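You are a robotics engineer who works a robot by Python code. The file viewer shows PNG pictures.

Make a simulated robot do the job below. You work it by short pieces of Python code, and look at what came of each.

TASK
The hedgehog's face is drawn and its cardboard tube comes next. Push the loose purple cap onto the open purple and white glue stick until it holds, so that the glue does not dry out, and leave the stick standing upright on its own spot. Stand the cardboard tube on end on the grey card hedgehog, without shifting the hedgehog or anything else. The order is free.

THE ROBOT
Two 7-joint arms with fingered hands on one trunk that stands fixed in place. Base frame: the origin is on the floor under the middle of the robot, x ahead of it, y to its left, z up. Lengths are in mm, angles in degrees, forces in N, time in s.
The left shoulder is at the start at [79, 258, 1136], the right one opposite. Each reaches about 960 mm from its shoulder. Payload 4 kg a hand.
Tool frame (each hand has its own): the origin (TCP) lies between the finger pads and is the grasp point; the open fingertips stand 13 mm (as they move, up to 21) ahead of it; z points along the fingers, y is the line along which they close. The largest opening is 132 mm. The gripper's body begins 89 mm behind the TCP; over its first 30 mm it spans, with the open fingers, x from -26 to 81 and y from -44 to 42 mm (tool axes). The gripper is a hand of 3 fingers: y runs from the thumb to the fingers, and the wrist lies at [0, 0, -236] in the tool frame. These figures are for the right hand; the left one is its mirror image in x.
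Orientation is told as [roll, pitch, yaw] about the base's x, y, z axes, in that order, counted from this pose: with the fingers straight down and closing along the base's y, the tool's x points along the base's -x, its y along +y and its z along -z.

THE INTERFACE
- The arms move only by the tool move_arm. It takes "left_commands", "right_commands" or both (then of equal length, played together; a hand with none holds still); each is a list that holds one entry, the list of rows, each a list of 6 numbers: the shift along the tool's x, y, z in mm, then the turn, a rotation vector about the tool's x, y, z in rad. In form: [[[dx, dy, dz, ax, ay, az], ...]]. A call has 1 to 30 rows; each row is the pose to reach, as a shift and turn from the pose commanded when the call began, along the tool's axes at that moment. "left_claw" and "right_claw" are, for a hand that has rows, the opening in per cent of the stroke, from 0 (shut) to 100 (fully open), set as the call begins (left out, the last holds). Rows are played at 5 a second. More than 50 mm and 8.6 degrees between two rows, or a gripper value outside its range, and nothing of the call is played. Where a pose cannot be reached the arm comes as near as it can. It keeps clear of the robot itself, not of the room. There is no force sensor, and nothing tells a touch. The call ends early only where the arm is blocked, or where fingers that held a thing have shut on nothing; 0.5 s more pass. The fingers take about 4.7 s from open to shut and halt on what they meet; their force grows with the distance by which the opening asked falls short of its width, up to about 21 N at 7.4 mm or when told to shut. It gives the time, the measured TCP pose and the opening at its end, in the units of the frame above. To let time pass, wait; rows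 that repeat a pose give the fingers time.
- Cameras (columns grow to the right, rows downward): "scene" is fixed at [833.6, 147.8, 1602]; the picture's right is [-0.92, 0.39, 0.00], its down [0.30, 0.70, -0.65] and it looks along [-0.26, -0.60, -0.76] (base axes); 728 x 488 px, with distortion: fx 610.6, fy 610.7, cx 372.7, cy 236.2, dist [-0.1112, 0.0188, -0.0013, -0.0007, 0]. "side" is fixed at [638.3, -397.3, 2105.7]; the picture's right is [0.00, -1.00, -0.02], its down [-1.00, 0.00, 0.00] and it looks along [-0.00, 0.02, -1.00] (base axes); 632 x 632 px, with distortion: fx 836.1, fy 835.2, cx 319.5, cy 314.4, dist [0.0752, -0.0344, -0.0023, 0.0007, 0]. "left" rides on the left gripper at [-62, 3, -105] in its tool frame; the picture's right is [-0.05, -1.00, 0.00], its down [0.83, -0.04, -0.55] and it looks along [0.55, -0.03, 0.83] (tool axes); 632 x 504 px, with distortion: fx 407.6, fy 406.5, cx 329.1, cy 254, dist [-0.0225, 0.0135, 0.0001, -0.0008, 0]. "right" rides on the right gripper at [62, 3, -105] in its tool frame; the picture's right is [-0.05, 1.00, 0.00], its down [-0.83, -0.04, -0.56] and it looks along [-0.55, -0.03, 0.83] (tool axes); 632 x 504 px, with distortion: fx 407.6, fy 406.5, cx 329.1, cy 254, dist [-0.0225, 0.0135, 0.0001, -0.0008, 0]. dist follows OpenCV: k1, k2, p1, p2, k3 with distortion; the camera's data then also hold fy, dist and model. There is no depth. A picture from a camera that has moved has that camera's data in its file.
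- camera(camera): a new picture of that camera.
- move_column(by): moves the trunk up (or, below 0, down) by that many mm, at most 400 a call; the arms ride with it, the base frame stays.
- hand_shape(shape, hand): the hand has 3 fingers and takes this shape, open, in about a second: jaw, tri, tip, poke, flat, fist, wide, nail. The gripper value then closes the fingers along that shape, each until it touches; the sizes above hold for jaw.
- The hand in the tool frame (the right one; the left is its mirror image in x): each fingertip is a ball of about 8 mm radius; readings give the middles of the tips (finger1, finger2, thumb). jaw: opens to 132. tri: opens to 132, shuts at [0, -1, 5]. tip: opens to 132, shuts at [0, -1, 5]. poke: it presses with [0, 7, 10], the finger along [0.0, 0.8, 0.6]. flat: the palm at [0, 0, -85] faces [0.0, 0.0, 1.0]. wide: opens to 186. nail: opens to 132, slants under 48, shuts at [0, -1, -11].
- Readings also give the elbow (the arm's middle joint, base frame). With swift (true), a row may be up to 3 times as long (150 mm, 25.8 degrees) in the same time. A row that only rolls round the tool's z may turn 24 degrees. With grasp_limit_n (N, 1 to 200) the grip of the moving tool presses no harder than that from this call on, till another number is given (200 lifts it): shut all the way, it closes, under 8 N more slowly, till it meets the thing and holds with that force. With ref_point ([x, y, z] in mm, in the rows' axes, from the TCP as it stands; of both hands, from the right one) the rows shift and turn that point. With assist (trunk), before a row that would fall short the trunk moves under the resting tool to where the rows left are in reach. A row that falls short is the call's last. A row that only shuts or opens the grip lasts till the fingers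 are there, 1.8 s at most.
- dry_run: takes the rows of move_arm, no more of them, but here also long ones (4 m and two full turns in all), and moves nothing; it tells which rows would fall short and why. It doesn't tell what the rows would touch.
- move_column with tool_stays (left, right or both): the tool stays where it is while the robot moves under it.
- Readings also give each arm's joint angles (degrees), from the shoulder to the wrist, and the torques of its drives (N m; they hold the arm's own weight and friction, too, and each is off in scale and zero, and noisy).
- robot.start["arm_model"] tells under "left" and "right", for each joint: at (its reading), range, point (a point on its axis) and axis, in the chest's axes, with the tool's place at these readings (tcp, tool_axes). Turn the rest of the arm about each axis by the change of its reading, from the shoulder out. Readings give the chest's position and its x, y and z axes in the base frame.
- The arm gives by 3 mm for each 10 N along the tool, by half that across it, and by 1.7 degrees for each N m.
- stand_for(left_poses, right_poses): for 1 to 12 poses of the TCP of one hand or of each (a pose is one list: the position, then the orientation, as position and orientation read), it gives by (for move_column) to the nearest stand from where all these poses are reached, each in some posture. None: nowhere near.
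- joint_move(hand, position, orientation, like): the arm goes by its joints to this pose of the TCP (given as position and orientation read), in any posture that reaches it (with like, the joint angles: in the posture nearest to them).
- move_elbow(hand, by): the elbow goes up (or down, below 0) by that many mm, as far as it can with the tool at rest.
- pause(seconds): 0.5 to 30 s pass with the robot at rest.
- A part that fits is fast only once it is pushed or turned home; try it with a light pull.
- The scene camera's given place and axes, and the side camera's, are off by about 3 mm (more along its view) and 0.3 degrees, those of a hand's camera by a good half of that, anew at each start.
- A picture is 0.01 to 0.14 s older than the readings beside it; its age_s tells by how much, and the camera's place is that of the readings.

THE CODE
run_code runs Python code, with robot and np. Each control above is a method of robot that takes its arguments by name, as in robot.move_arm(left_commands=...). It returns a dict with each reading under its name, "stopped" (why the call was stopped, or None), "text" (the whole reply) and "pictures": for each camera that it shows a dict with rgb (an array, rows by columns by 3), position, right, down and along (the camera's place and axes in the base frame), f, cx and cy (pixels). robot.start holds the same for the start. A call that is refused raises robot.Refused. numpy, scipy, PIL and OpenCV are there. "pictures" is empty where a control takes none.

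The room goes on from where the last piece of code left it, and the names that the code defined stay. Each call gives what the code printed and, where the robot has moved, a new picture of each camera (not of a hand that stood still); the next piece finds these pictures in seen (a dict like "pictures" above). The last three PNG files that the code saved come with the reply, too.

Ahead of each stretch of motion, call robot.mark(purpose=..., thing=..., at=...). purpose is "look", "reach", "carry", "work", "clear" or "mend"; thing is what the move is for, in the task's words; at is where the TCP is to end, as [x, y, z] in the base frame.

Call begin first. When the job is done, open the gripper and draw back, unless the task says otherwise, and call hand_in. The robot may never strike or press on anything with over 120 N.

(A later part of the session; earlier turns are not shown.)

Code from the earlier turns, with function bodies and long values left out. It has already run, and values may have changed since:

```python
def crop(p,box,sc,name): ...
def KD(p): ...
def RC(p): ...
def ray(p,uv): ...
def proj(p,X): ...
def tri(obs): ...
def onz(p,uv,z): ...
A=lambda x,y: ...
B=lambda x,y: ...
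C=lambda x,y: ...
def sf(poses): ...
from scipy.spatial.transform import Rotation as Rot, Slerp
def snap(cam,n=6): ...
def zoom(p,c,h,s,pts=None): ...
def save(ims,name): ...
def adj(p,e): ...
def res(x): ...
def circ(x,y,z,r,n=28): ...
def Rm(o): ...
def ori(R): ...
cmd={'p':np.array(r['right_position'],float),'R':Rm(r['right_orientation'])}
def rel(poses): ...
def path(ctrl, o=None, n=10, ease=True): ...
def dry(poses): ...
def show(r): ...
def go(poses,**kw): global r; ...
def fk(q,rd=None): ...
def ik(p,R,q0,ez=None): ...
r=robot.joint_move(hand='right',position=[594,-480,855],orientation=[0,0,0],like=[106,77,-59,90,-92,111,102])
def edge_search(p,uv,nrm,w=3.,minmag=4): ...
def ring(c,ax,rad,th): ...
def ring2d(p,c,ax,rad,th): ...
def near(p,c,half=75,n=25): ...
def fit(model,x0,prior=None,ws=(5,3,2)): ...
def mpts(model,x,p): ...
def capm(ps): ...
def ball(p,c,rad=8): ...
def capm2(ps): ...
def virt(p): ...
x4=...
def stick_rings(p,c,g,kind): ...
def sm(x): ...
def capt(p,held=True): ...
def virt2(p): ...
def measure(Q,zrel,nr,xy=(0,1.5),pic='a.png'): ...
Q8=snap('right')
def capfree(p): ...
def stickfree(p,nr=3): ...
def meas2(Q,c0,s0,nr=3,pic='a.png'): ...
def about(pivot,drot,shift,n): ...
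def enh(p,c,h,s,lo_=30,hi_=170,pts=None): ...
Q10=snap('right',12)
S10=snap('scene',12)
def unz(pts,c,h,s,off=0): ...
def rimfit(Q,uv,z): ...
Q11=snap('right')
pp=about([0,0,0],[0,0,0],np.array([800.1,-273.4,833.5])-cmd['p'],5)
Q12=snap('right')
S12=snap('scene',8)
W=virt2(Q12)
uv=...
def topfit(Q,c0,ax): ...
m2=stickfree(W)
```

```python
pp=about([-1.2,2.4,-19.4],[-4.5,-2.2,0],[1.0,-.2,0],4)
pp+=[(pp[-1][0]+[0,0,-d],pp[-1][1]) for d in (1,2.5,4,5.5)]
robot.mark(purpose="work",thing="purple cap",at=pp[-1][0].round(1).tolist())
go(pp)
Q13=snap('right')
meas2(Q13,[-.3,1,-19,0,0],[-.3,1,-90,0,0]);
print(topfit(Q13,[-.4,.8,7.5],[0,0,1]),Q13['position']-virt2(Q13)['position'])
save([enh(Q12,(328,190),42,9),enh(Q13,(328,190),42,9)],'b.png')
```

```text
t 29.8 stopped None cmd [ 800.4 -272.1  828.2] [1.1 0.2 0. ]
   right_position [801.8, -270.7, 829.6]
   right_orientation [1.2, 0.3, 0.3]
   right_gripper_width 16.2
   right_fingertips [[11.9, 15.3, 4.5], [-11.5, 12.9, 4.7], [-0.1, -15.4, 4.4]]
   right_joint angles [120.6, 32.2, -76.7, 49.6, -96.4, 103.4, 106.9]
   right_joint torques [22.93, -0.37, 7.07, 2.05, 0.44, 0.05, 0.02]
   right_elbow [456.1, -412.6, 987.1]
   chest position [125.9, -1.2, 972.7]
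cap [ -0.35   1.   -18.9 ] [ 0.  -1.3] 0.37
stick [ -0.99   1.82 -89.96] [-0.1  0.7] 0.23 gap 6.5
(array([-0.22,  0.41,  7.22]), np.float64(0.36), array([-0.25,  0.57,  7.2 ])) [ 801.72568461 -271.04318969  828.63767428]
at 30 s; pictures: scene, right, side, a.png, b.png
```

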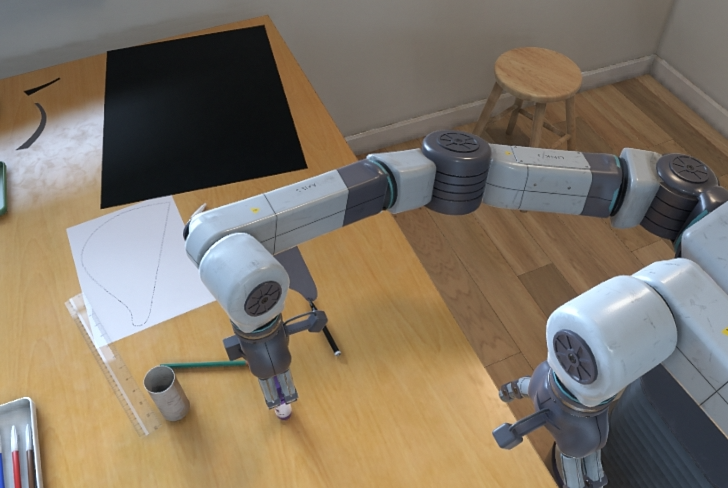

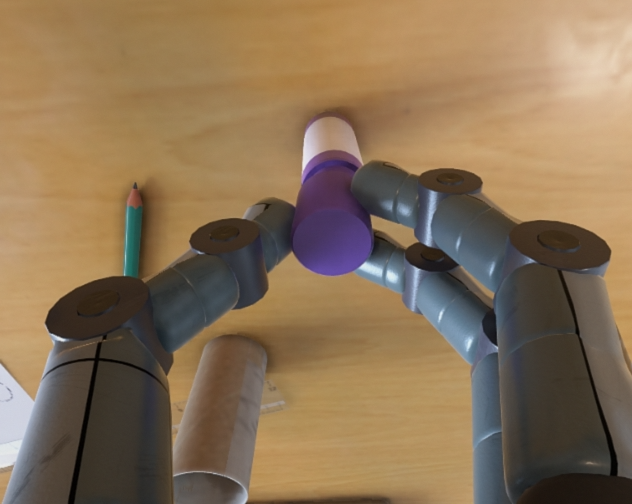

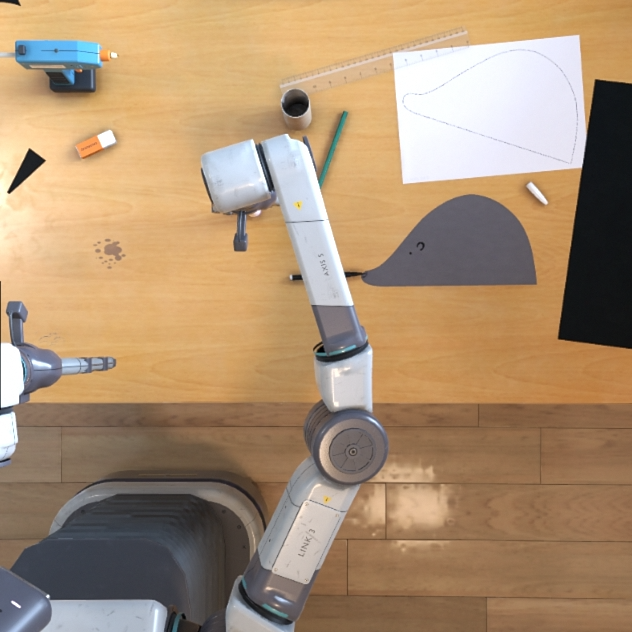

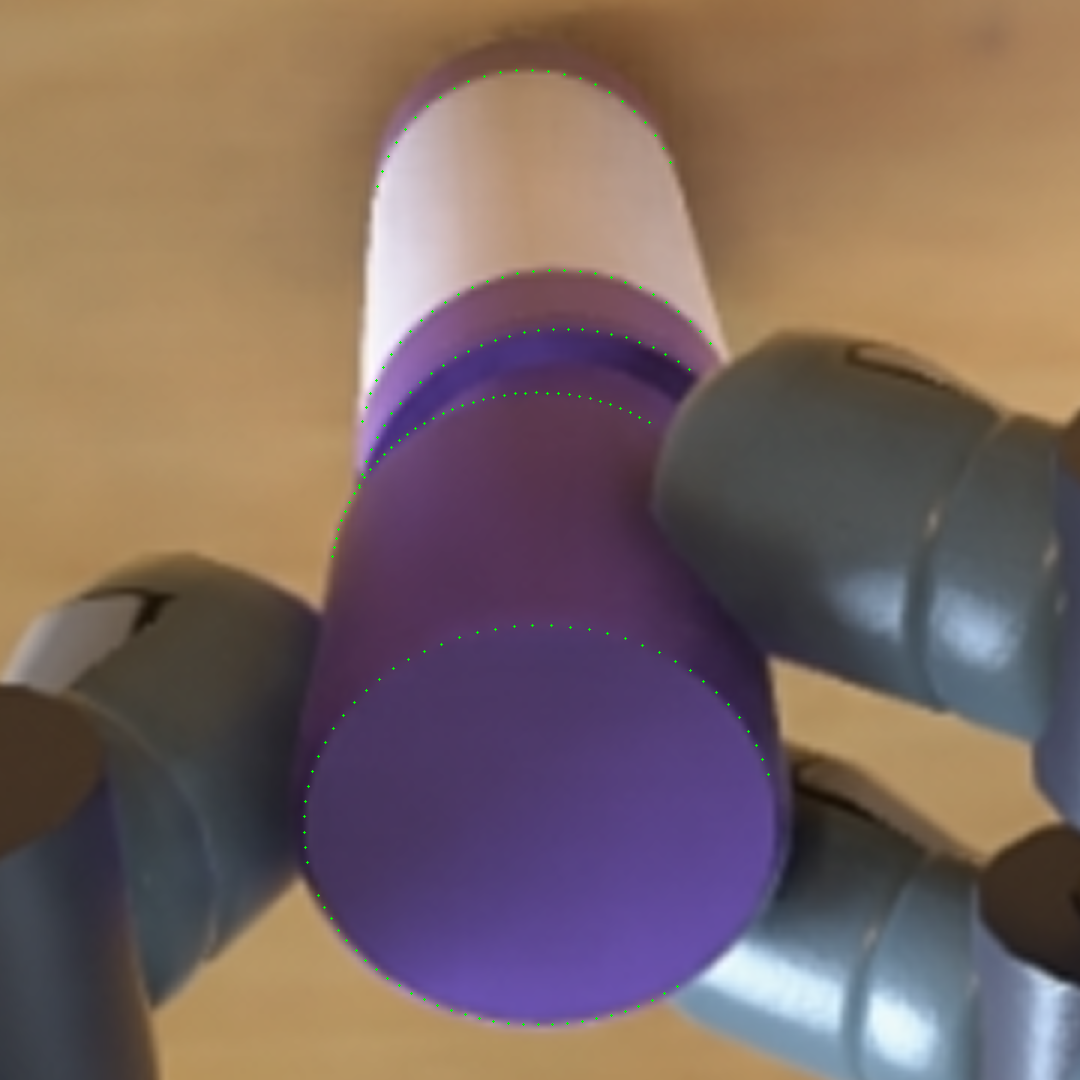

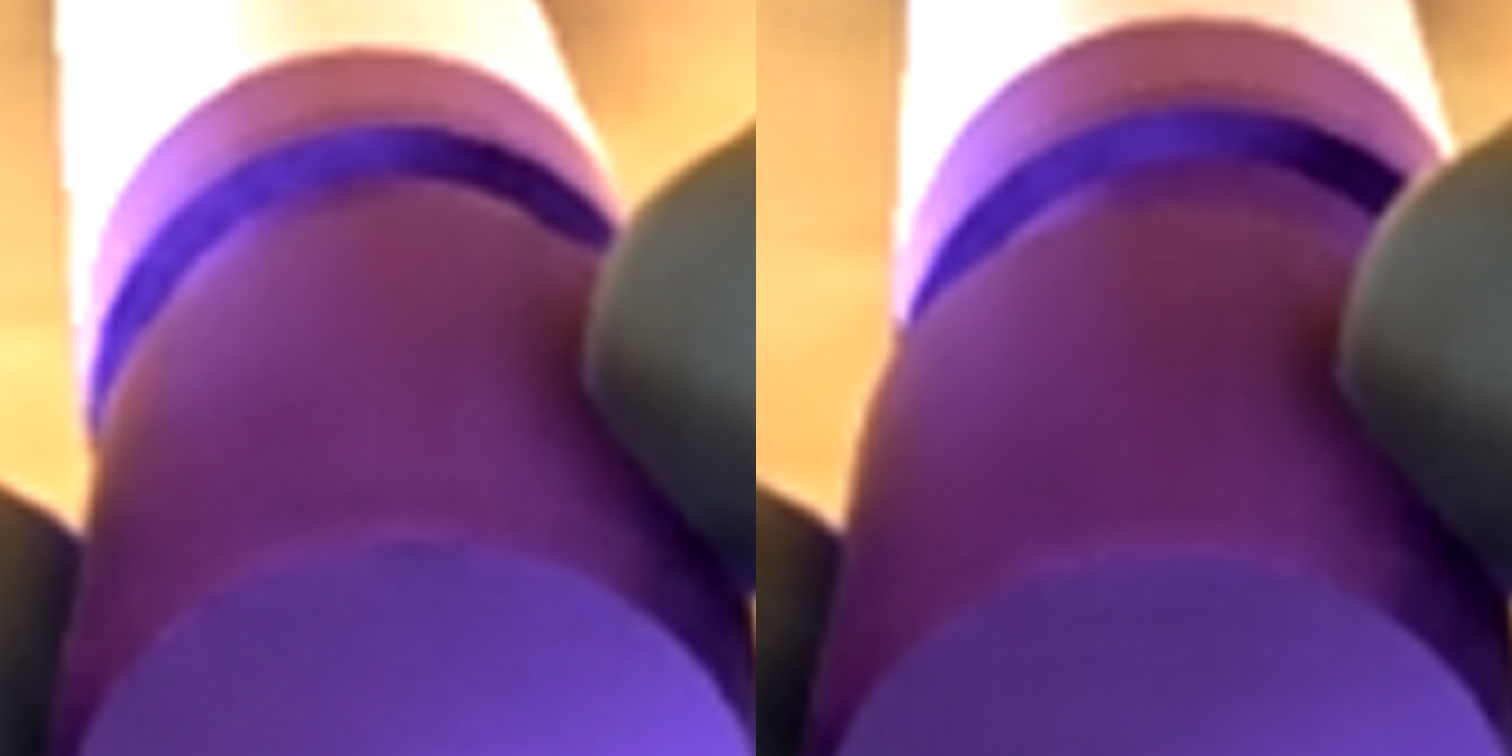

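```python
p0=cmd['p'].copy()
pp=[(p0+d,cmd['R']) for d in ([0,0,1.5],[-.3,.4,2.8],[-.6,.9,3.])]
robot.mark(purpose="mend",thing="purple cap",at=pp[-1][0].round(1).tolist())
go(pp)
Q14=snap('right')
meas2(Q14,[-.3,1,-19.3,0,-.02],[-.3,1.2,-92.5,0,0]);
print(topfit(Q14,[-.4,.5,7],[0,0,1]),Q14['position']-virt2(Q14)['position'])
save([enh(Q13,(328,190),42,9),enh(Q14,(328,190),42,9)],'b.png')
```

```text
t 30.8 stopped None cmd [ 799.8 -271.2  831.2] [1.1 0.2 0. ]
   right_position [801.3, -271.0, 830.8]
   right_orientation [1.1, 0.3, 0.3]
   right_gripper_width 15.6
   right_fingertips [[12.3, 15.6, 5.8], [-12.0, 13.2, 4.3], [-0.1, -15.4, 4.4]]
   right_joint angles [120.7, 32.1, -76.7, 49.6, -96.4, 103.6, 107.0]
   right_joint torques [26.07, -0.07, 8.68, 2.1, 0.66, -0.07, 0.08]
   right_elbow [458.5, -413.7, 985.2]
   chest position [125.8, -0.2, 972.1]
cap [ -0.53   1.04 -19.46] [0.4 0. ] 0.34
stick [ -1.09   0.93 -92.41] [0.4 1.3] 0.22 gap 8.4
(array([-0.21,  1.04,  6.64]), np.float64(0.28), array([-0.25,  1.16,  6.62])) [ 802.44032503 -269.54471218  828.87320109]
at 31 s; pictures: scene, side, a.png, b.png
```

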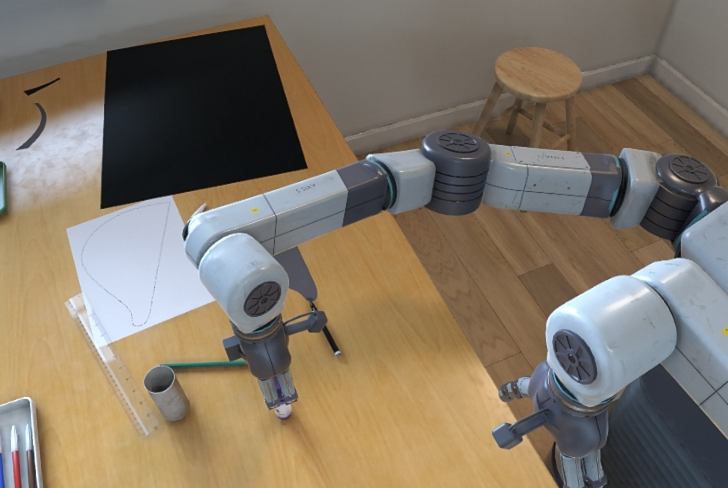

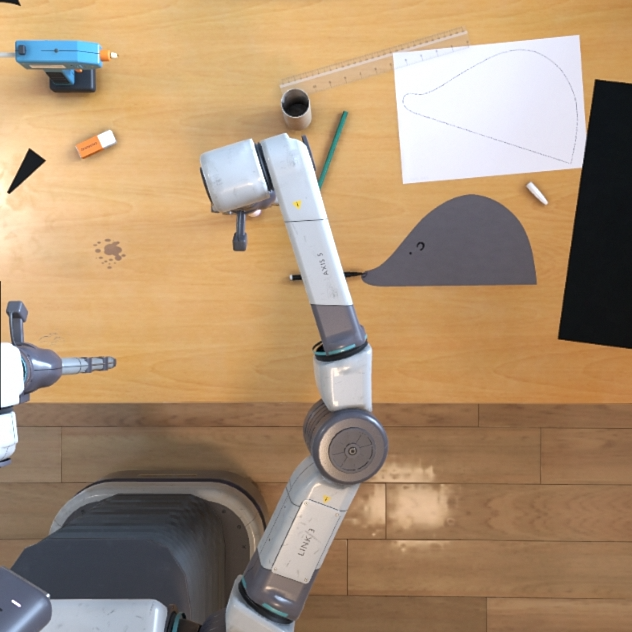

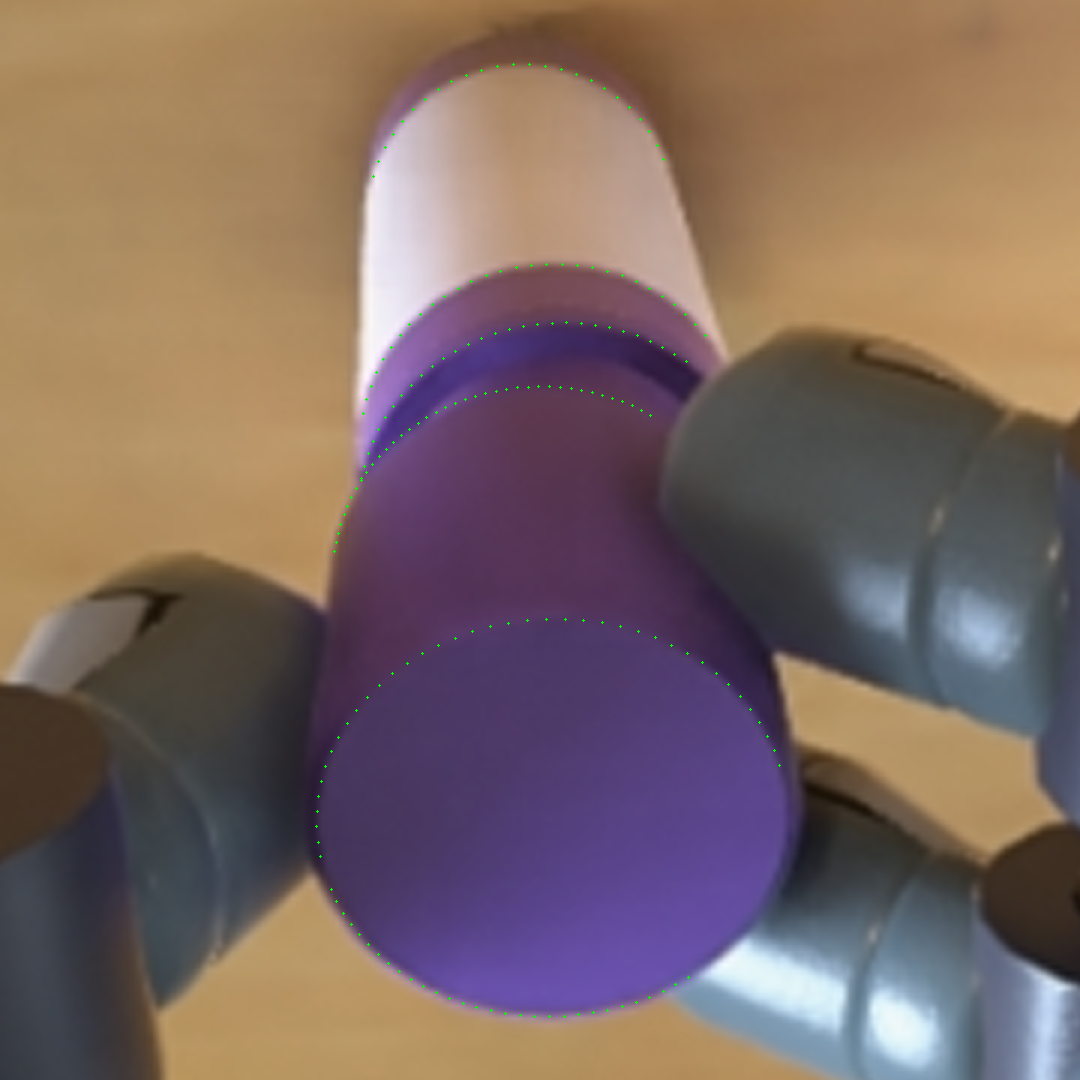

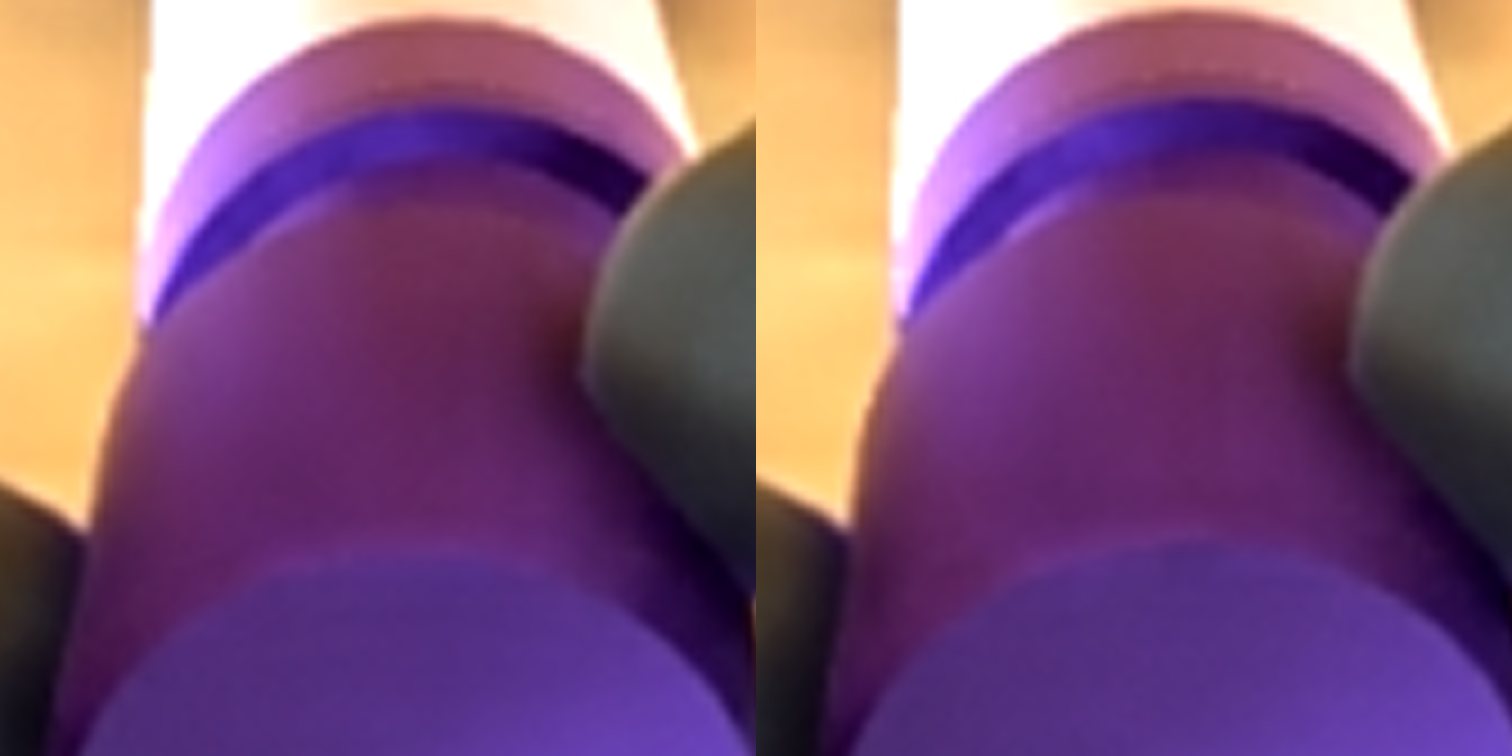

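```python
p0=cmd['p'].copy()
pp=[(p0+d,cmd['R']) for d in ([-.2,0,1.],[-.4,0,2.])]
robot.mark(purpose="mend",thing="purple cap",at=pp[-1][0].round(1).tolist())
go(pp)
Q15=snap('right')
meas2(Q15,[-.4,1,-19.5,0,0],[-.5,1.,-94.3,0,0]);
print(topfit(Q15,[-.4,1,7],[0,0,1]),Q15['position']-virt2(Q15)['position'])
save([enh(Q14,(328,190),42,9),enh(Q15,(328,190),42,9)],'b.png')
```

```text
t 31.6 stopped None cmd [ 799.4 -271.2  833.2] [1.1 0.2 0. ]
   right_position [800.4, -269.4, 832.6]
   right_orientation [1.1, 0.3, 0.3]
   right_gripper_width 15.7
   right_fingertips [[12.3, 15.6, 5.8], [-12.0, 13.2, 4.3], [-0.1, -15.4, 4.4]]
   right_joint angles [120.8, 32.4, -76.7, 50.1, -96.3, 103.8, 107.3]
   right_joint torques [26.24, -0.31, 8.81, 1.77, 0.66, 0.04, 0.02]
   right_elbow [457.5, -412.7, 986.7]
   chest position [125.8, -0.2, 972.2]
cap [ -1.94   1.03 -18.24] [1.7 0.1] 0.49
stick [  0.56   0.75 -94.27] [0.1 0. ] 0.24 gap 11.5
(array([-0.49,  1.06,  6.93]), np.float64(0.27), array([-0.52,  1.19,  6.91])) [ 800.03387667 -270.96264078  832.58695298]
at 32 s; pictures: scene, side, a.png, b.png
```

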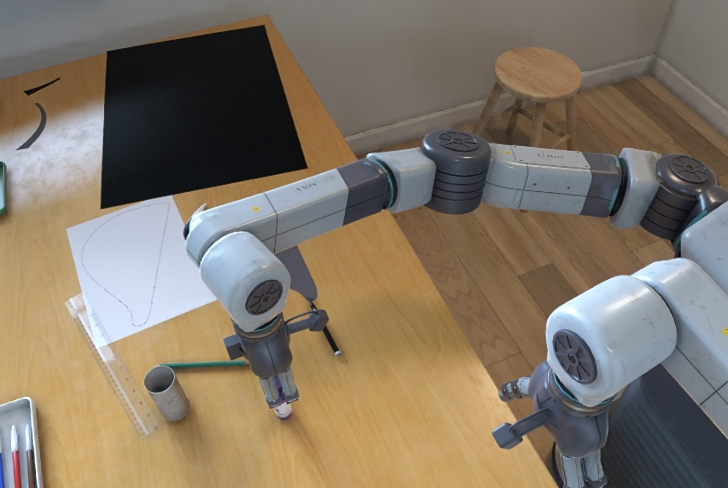

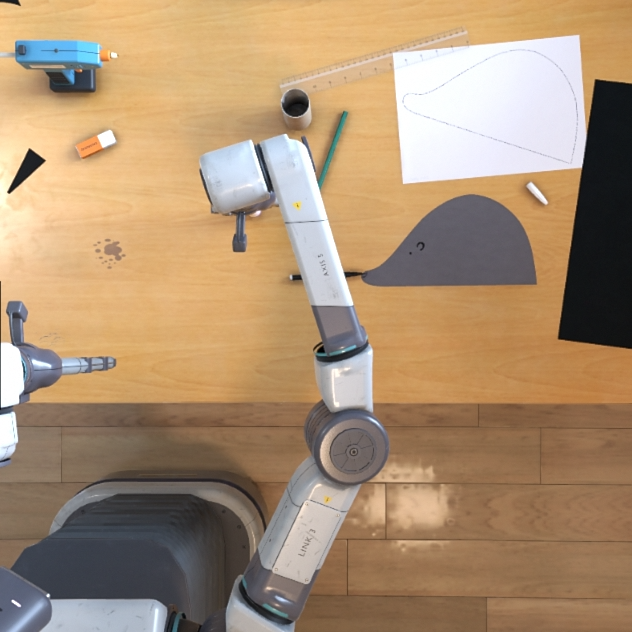

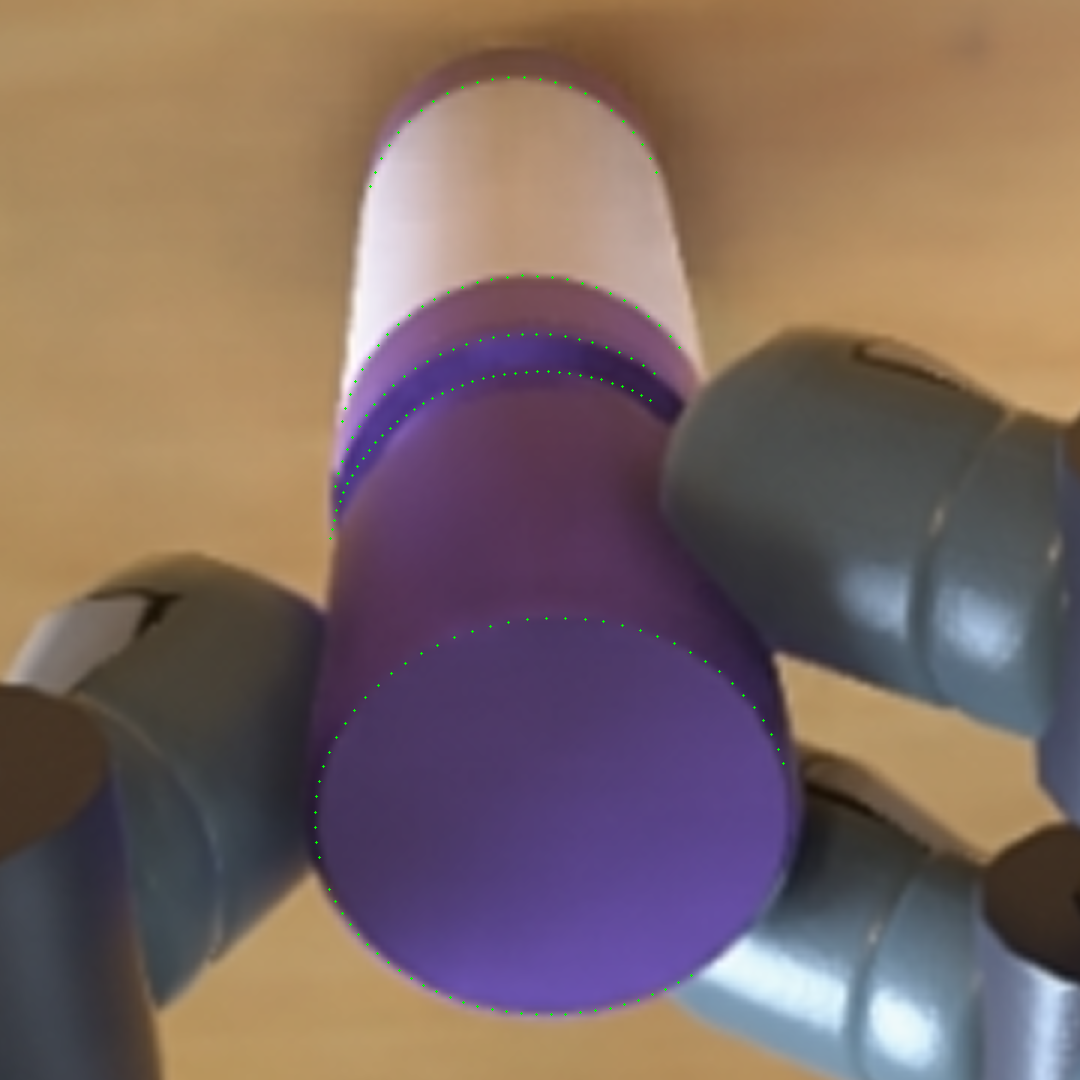

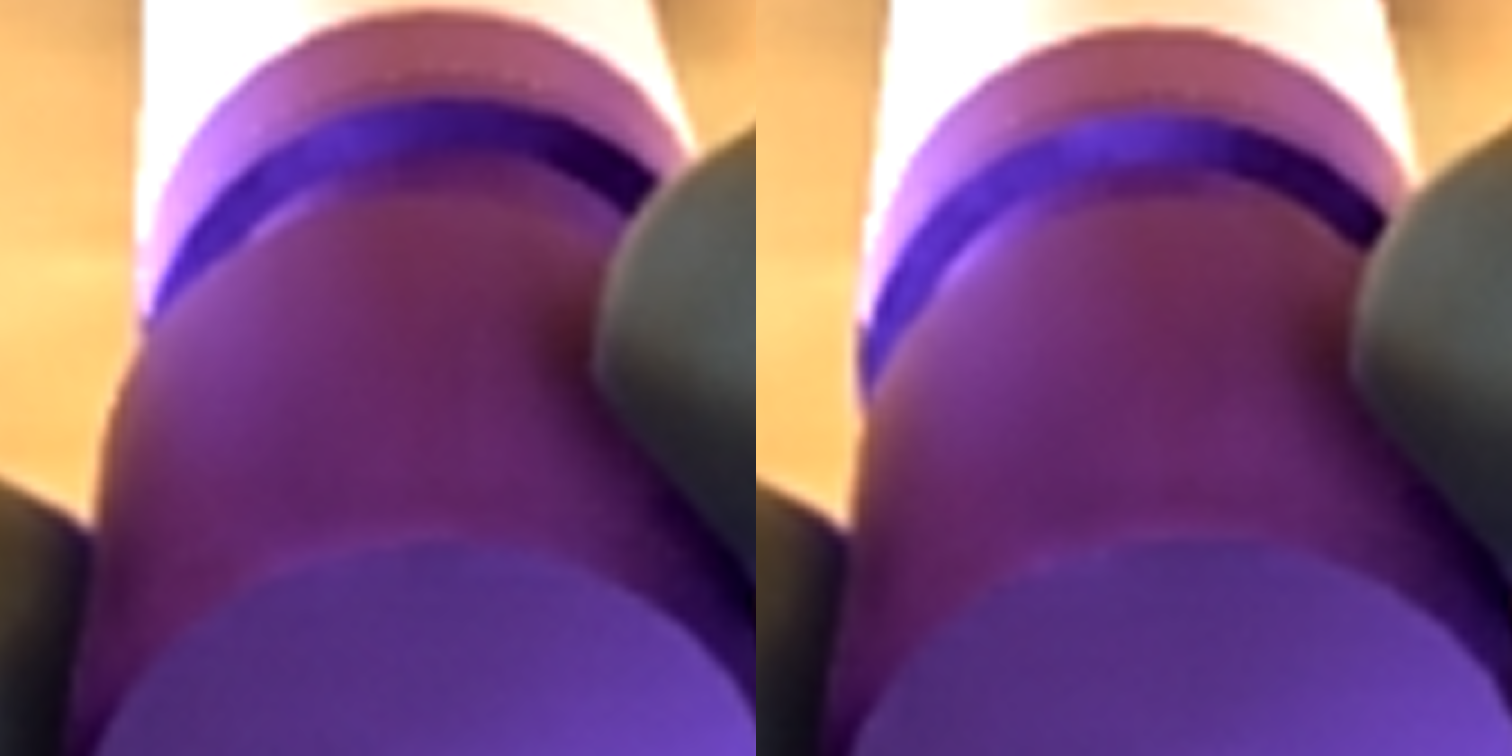

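```python
p0=cmd['p'].copy()
pp=[(p0+d,cmd['R']) for d in ([.6,-.2,0],[.9,-.3,-.8],[.9,-.3,-1.6])]
robot.mark(purpose="work",thing="purple cap",at=pp[-1][0].round(1).tolist())
go(pp)
Q16=snap('right')
meas2(Q16,[-.4,1,-19.5,0,0],[-.5,1.,-93.5,0,0]);
print(topfit(Q16,[-.4,1,7],[0,0,1]),Q16['position']-virt2(Q16)['position'])
save([enh(Q15,(328,190),42,9),enh(Q16,(328,190),42,9)],'b.png')
```

```text
t 32.5 stopped None cmd [ 800.3 -271.5  831.6] [1.1 0.2 0. ]
   right_position [800.6, -270.5, 830.4]
   right_orientation [1.1, 0.3, 0.3]
   right_gripper_width 15.7
   right_fingertips [[12.3, 15.6, 5.8], [-12.0, 13.2, 4.3], [-0.1, -15.4, 4.4]]
   right_joint angles [120.6, 32.4, -76.7, 50.2, -96.4, 103.7, 107.3]
   right_joint torques [25.76, 0.55, 8.29, 1.87, 0.73, -0.01, 0.12]
   right_elbow [456.4, -411.8, 985.2]
   chest position [125.9, -0.2, 972.2]
cap [ -0.64   0.99 -19.29] [0.3 0.3] 0.37
stick [  0.77   0.94 -93.4 ] [ 0.3 -0.1] 0.27 gap 9.6
(array([-0.46,  1.1 ,  6.93]), np.float64(0.28), array([-0.49,  1.23,  6.91])) [ 800.77070177 -270.02767855  830.45061825]
at 33 s; pictures: scene, side, a.png, b.png
```

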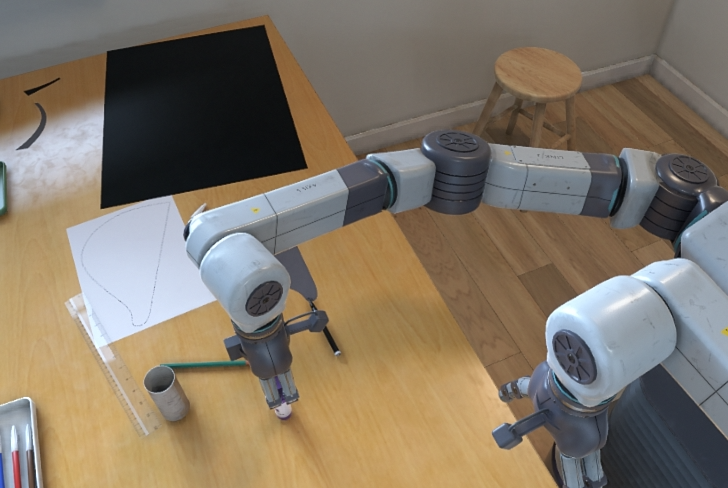

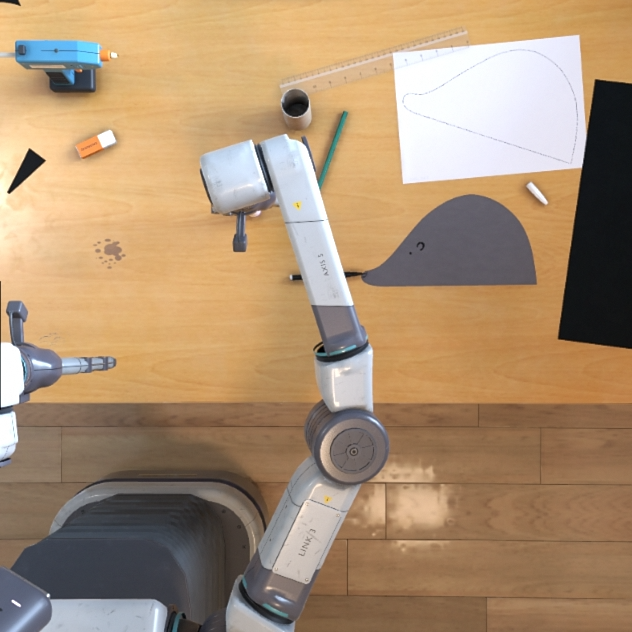

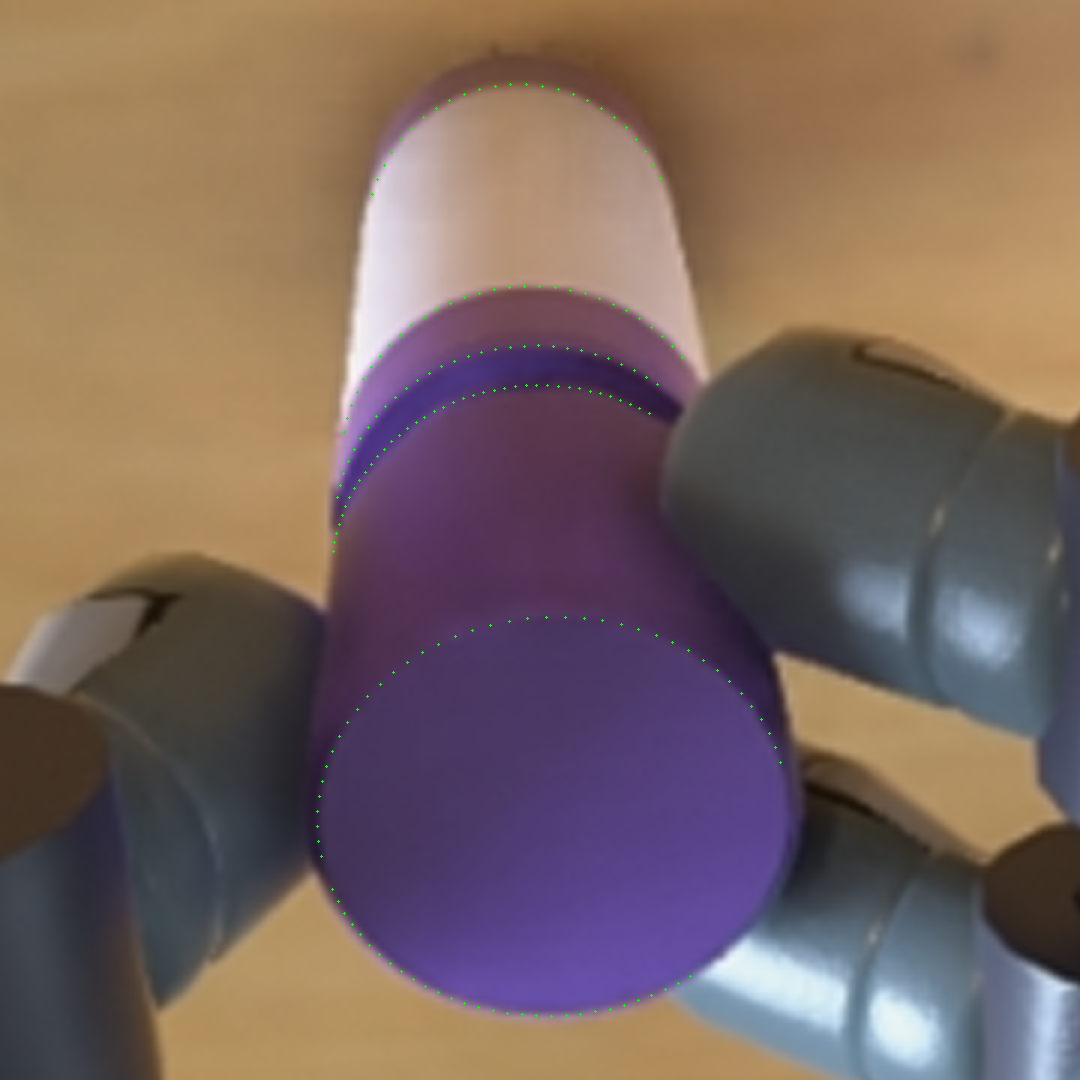

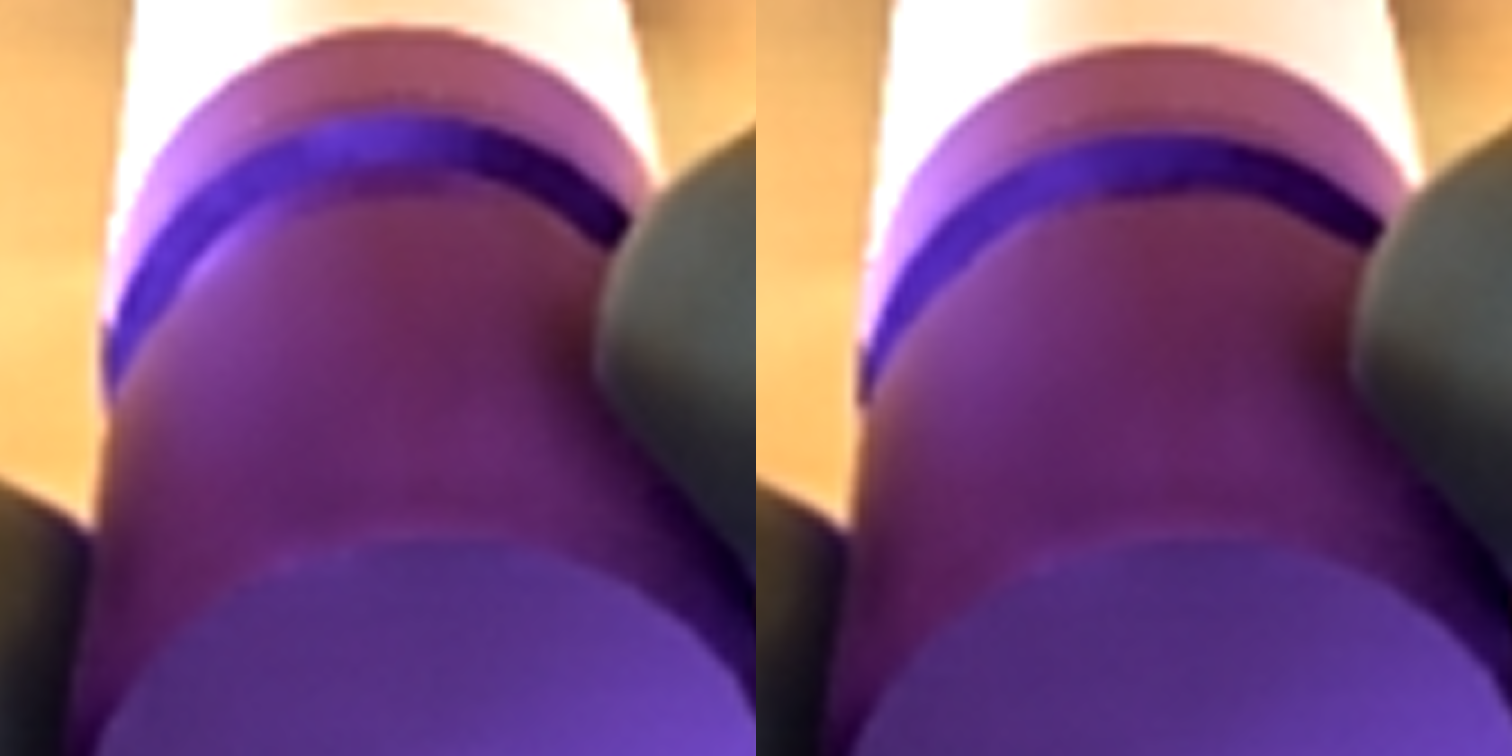

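```python
p0=cmd['p'].copy()
pp=[(p0+d,cmd['R']) for d in ([.8,0,.2],[1.4,0,.2])]
robot.mark(purpose="work",thing="purple cap",at=pp[-1][0].round(1).tolist())
go(pp)
Q17=snap('right')
meas2(Q17,[-.4,1,-19.5,0,0],[-.5,1.,-92.6,0,0]);
print(topfit(Q17,[-.4,1,7],[0,0,1]),Q17['position']-virt2(Q17)['position'])
save([enh(Q16,(328,190),42,9),enh(Q17,(328,190),42,9)],'b.png')
```

```text
t 33.1 stopped None cmd [ 801.7 -271.5  831.8] [1.1 0.2 0. ]
   right_position [800.3, -271.5, 831.1]
   right_orientation [1.1, 0.3, 0.3]
   right_gripper_width 15.7
   right_fingertips [[12.3, 15.6, 5.8], [-12.0, 13.2, 4.3], [-0.1, -15.4, 4.4]]
   right_joint angles [120.7, 32.2, -76.7, 49.7, -96.4, 103.7, 107.1]
   right_joint torques [26.45, -0.42, 8.63, 1.71, 0.66, 0.01, -0.04]
   right_elbow [455.4, -413.2, 984.1]
   chest position [125.9, -0.1, 972.2]
cap [ -2.77   1.14 -17.49] [ 2.7 -0. ] 0.51
stick [ -0.82   0.83 -92.54] [ 0.2 -0.1] 0.21 gap 10.5
(array([-0.42,  1.05,  6.85]), np.float64(0.28), array([-0.46,  1.19,  6.82])) [ 800.8803783  -270.74561695  830.99652181]
at 33 s; pictures: scene, side, a.png, b.png
```

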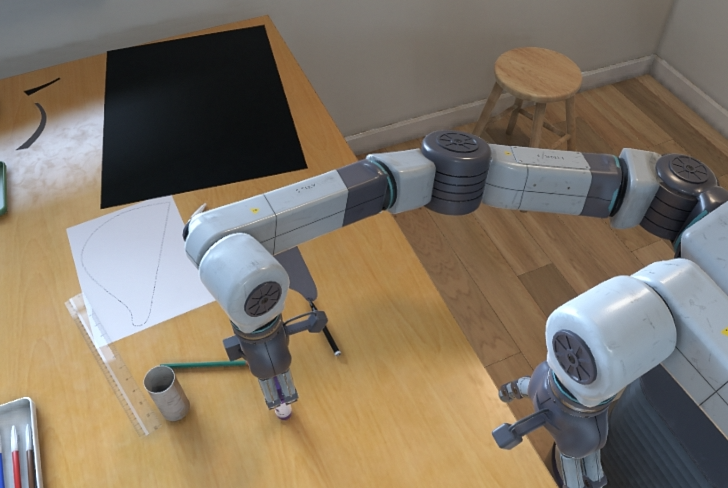

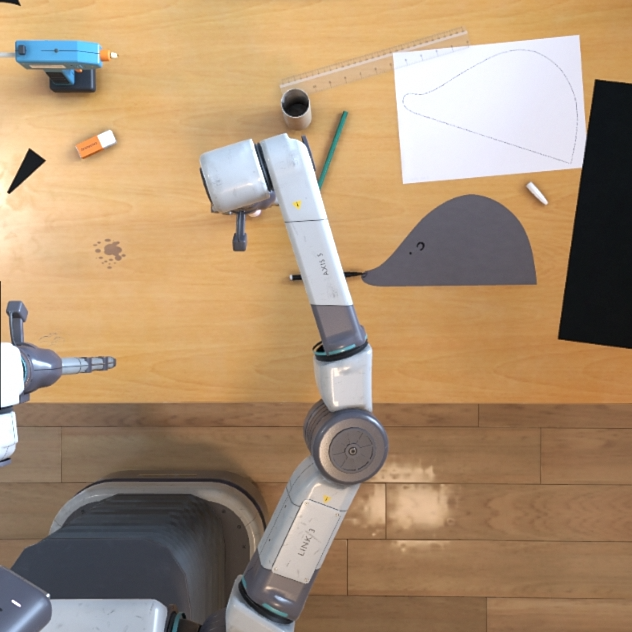

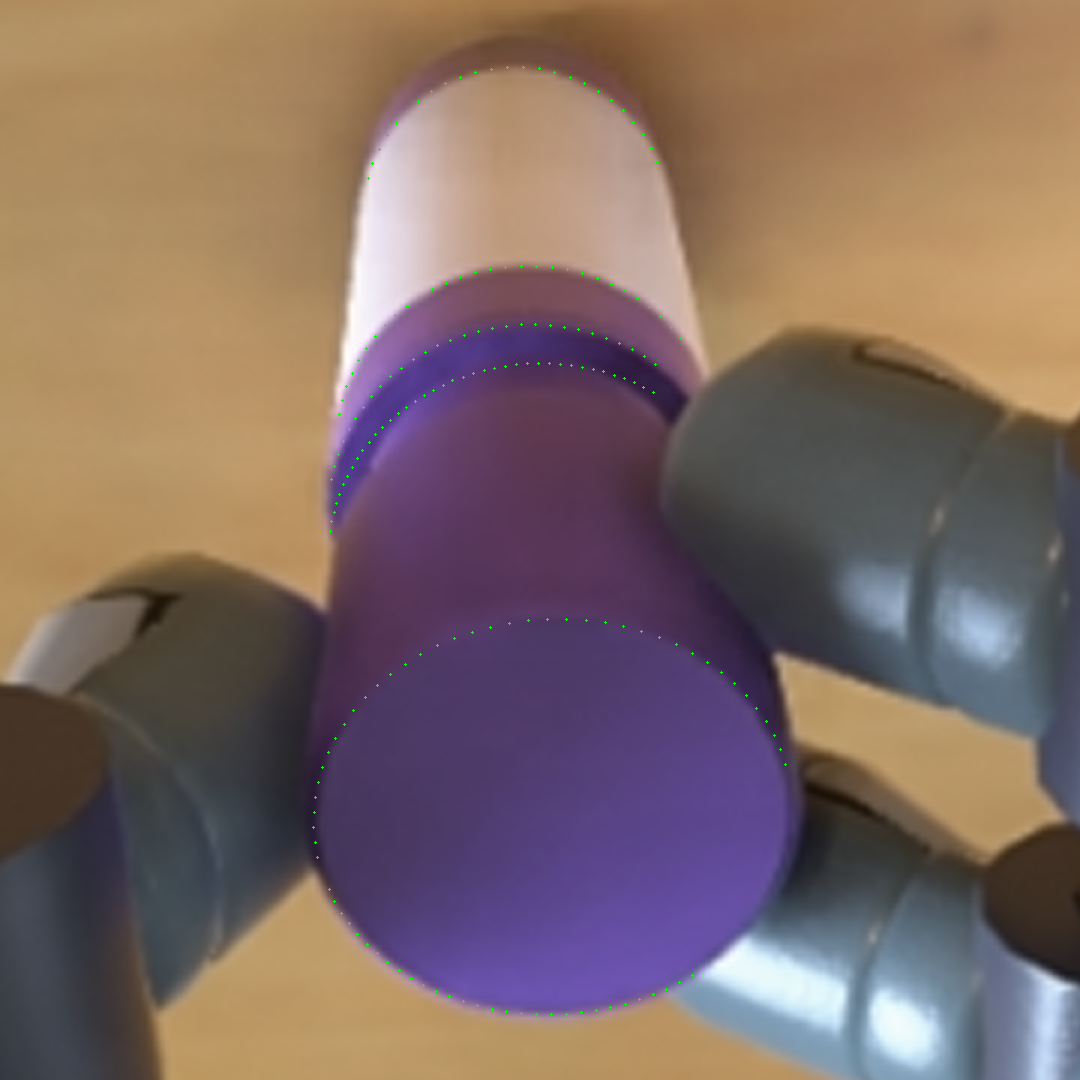

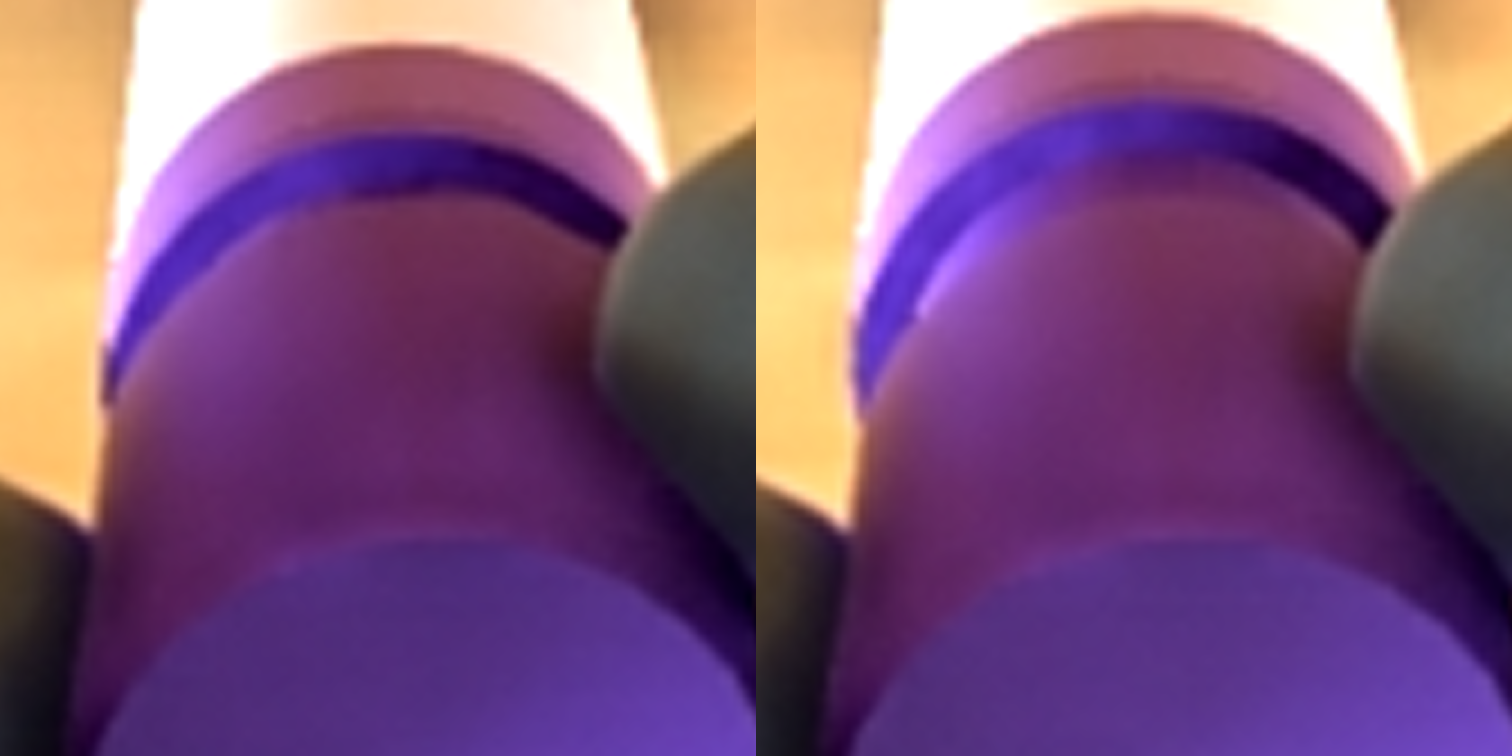

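```python
p0=cmd['p'].copy()
pp=[(p0+[0,-.15,-d],cmd['R']) for d in (1,2,3,4,5)]
robot.mark(purpose="work",thing="purple cap",at=pp[-1][0].round(1).tolist())
go(pp)
Q18=snap('right')
meas2(Q18,[-.4,1,-19.5,0,0],[-.5,1.,738-r['right_position'][2],0,0]);
print(topfit(Q18,[-.4,1,7],[0,0,1]),Q18['position']-virt2(Q18)['position'])
save([enh(Q17,(328,190),42,9),enh(Q18,(328,190),42,9)],'b.png')
```

```text
t 34.8 stopped None cmd [ 801.7 -271.6  826.8] [1.1 0.2 0. ]
   right_position [802.6, -272.5, 825.8]
   right_orientation [1.1, 0.3, 0.3]
   right_gripper_width 15.7
   right_fingertips [[12.3, 15.6, 5.8], [-12.0, 13.2, 4.3], [-0.1, -15.4, 4.4]]
   right_joint angles [120.4, 32.2, -76.8, 49.6, -96.5, 103.3, 106.9]
   right_joint torques [26.54, 0.44, 8.38, 1.91, 0.69, 0.0, 0.05]
   right_elbow [458.8, -412.7, 983.4]
   chest position [125.9, -0.2, 972.2]
cap [ -1.08   1.23 -18.93] [ 0.7 -0.3] 0.4
stick [ -1.84   2.1  -87.73] [ 0.6 -0.5] 0.21 gap 4.3
(array([-0.43,  1.06,  6.85]), np.float64(0.27), array([-0.47,  1.19,  6.83])) [ 801.84709251 -271.14365563  826.77713143]
at 35 s; pictures: scene, right, side, a.png, b.png
```

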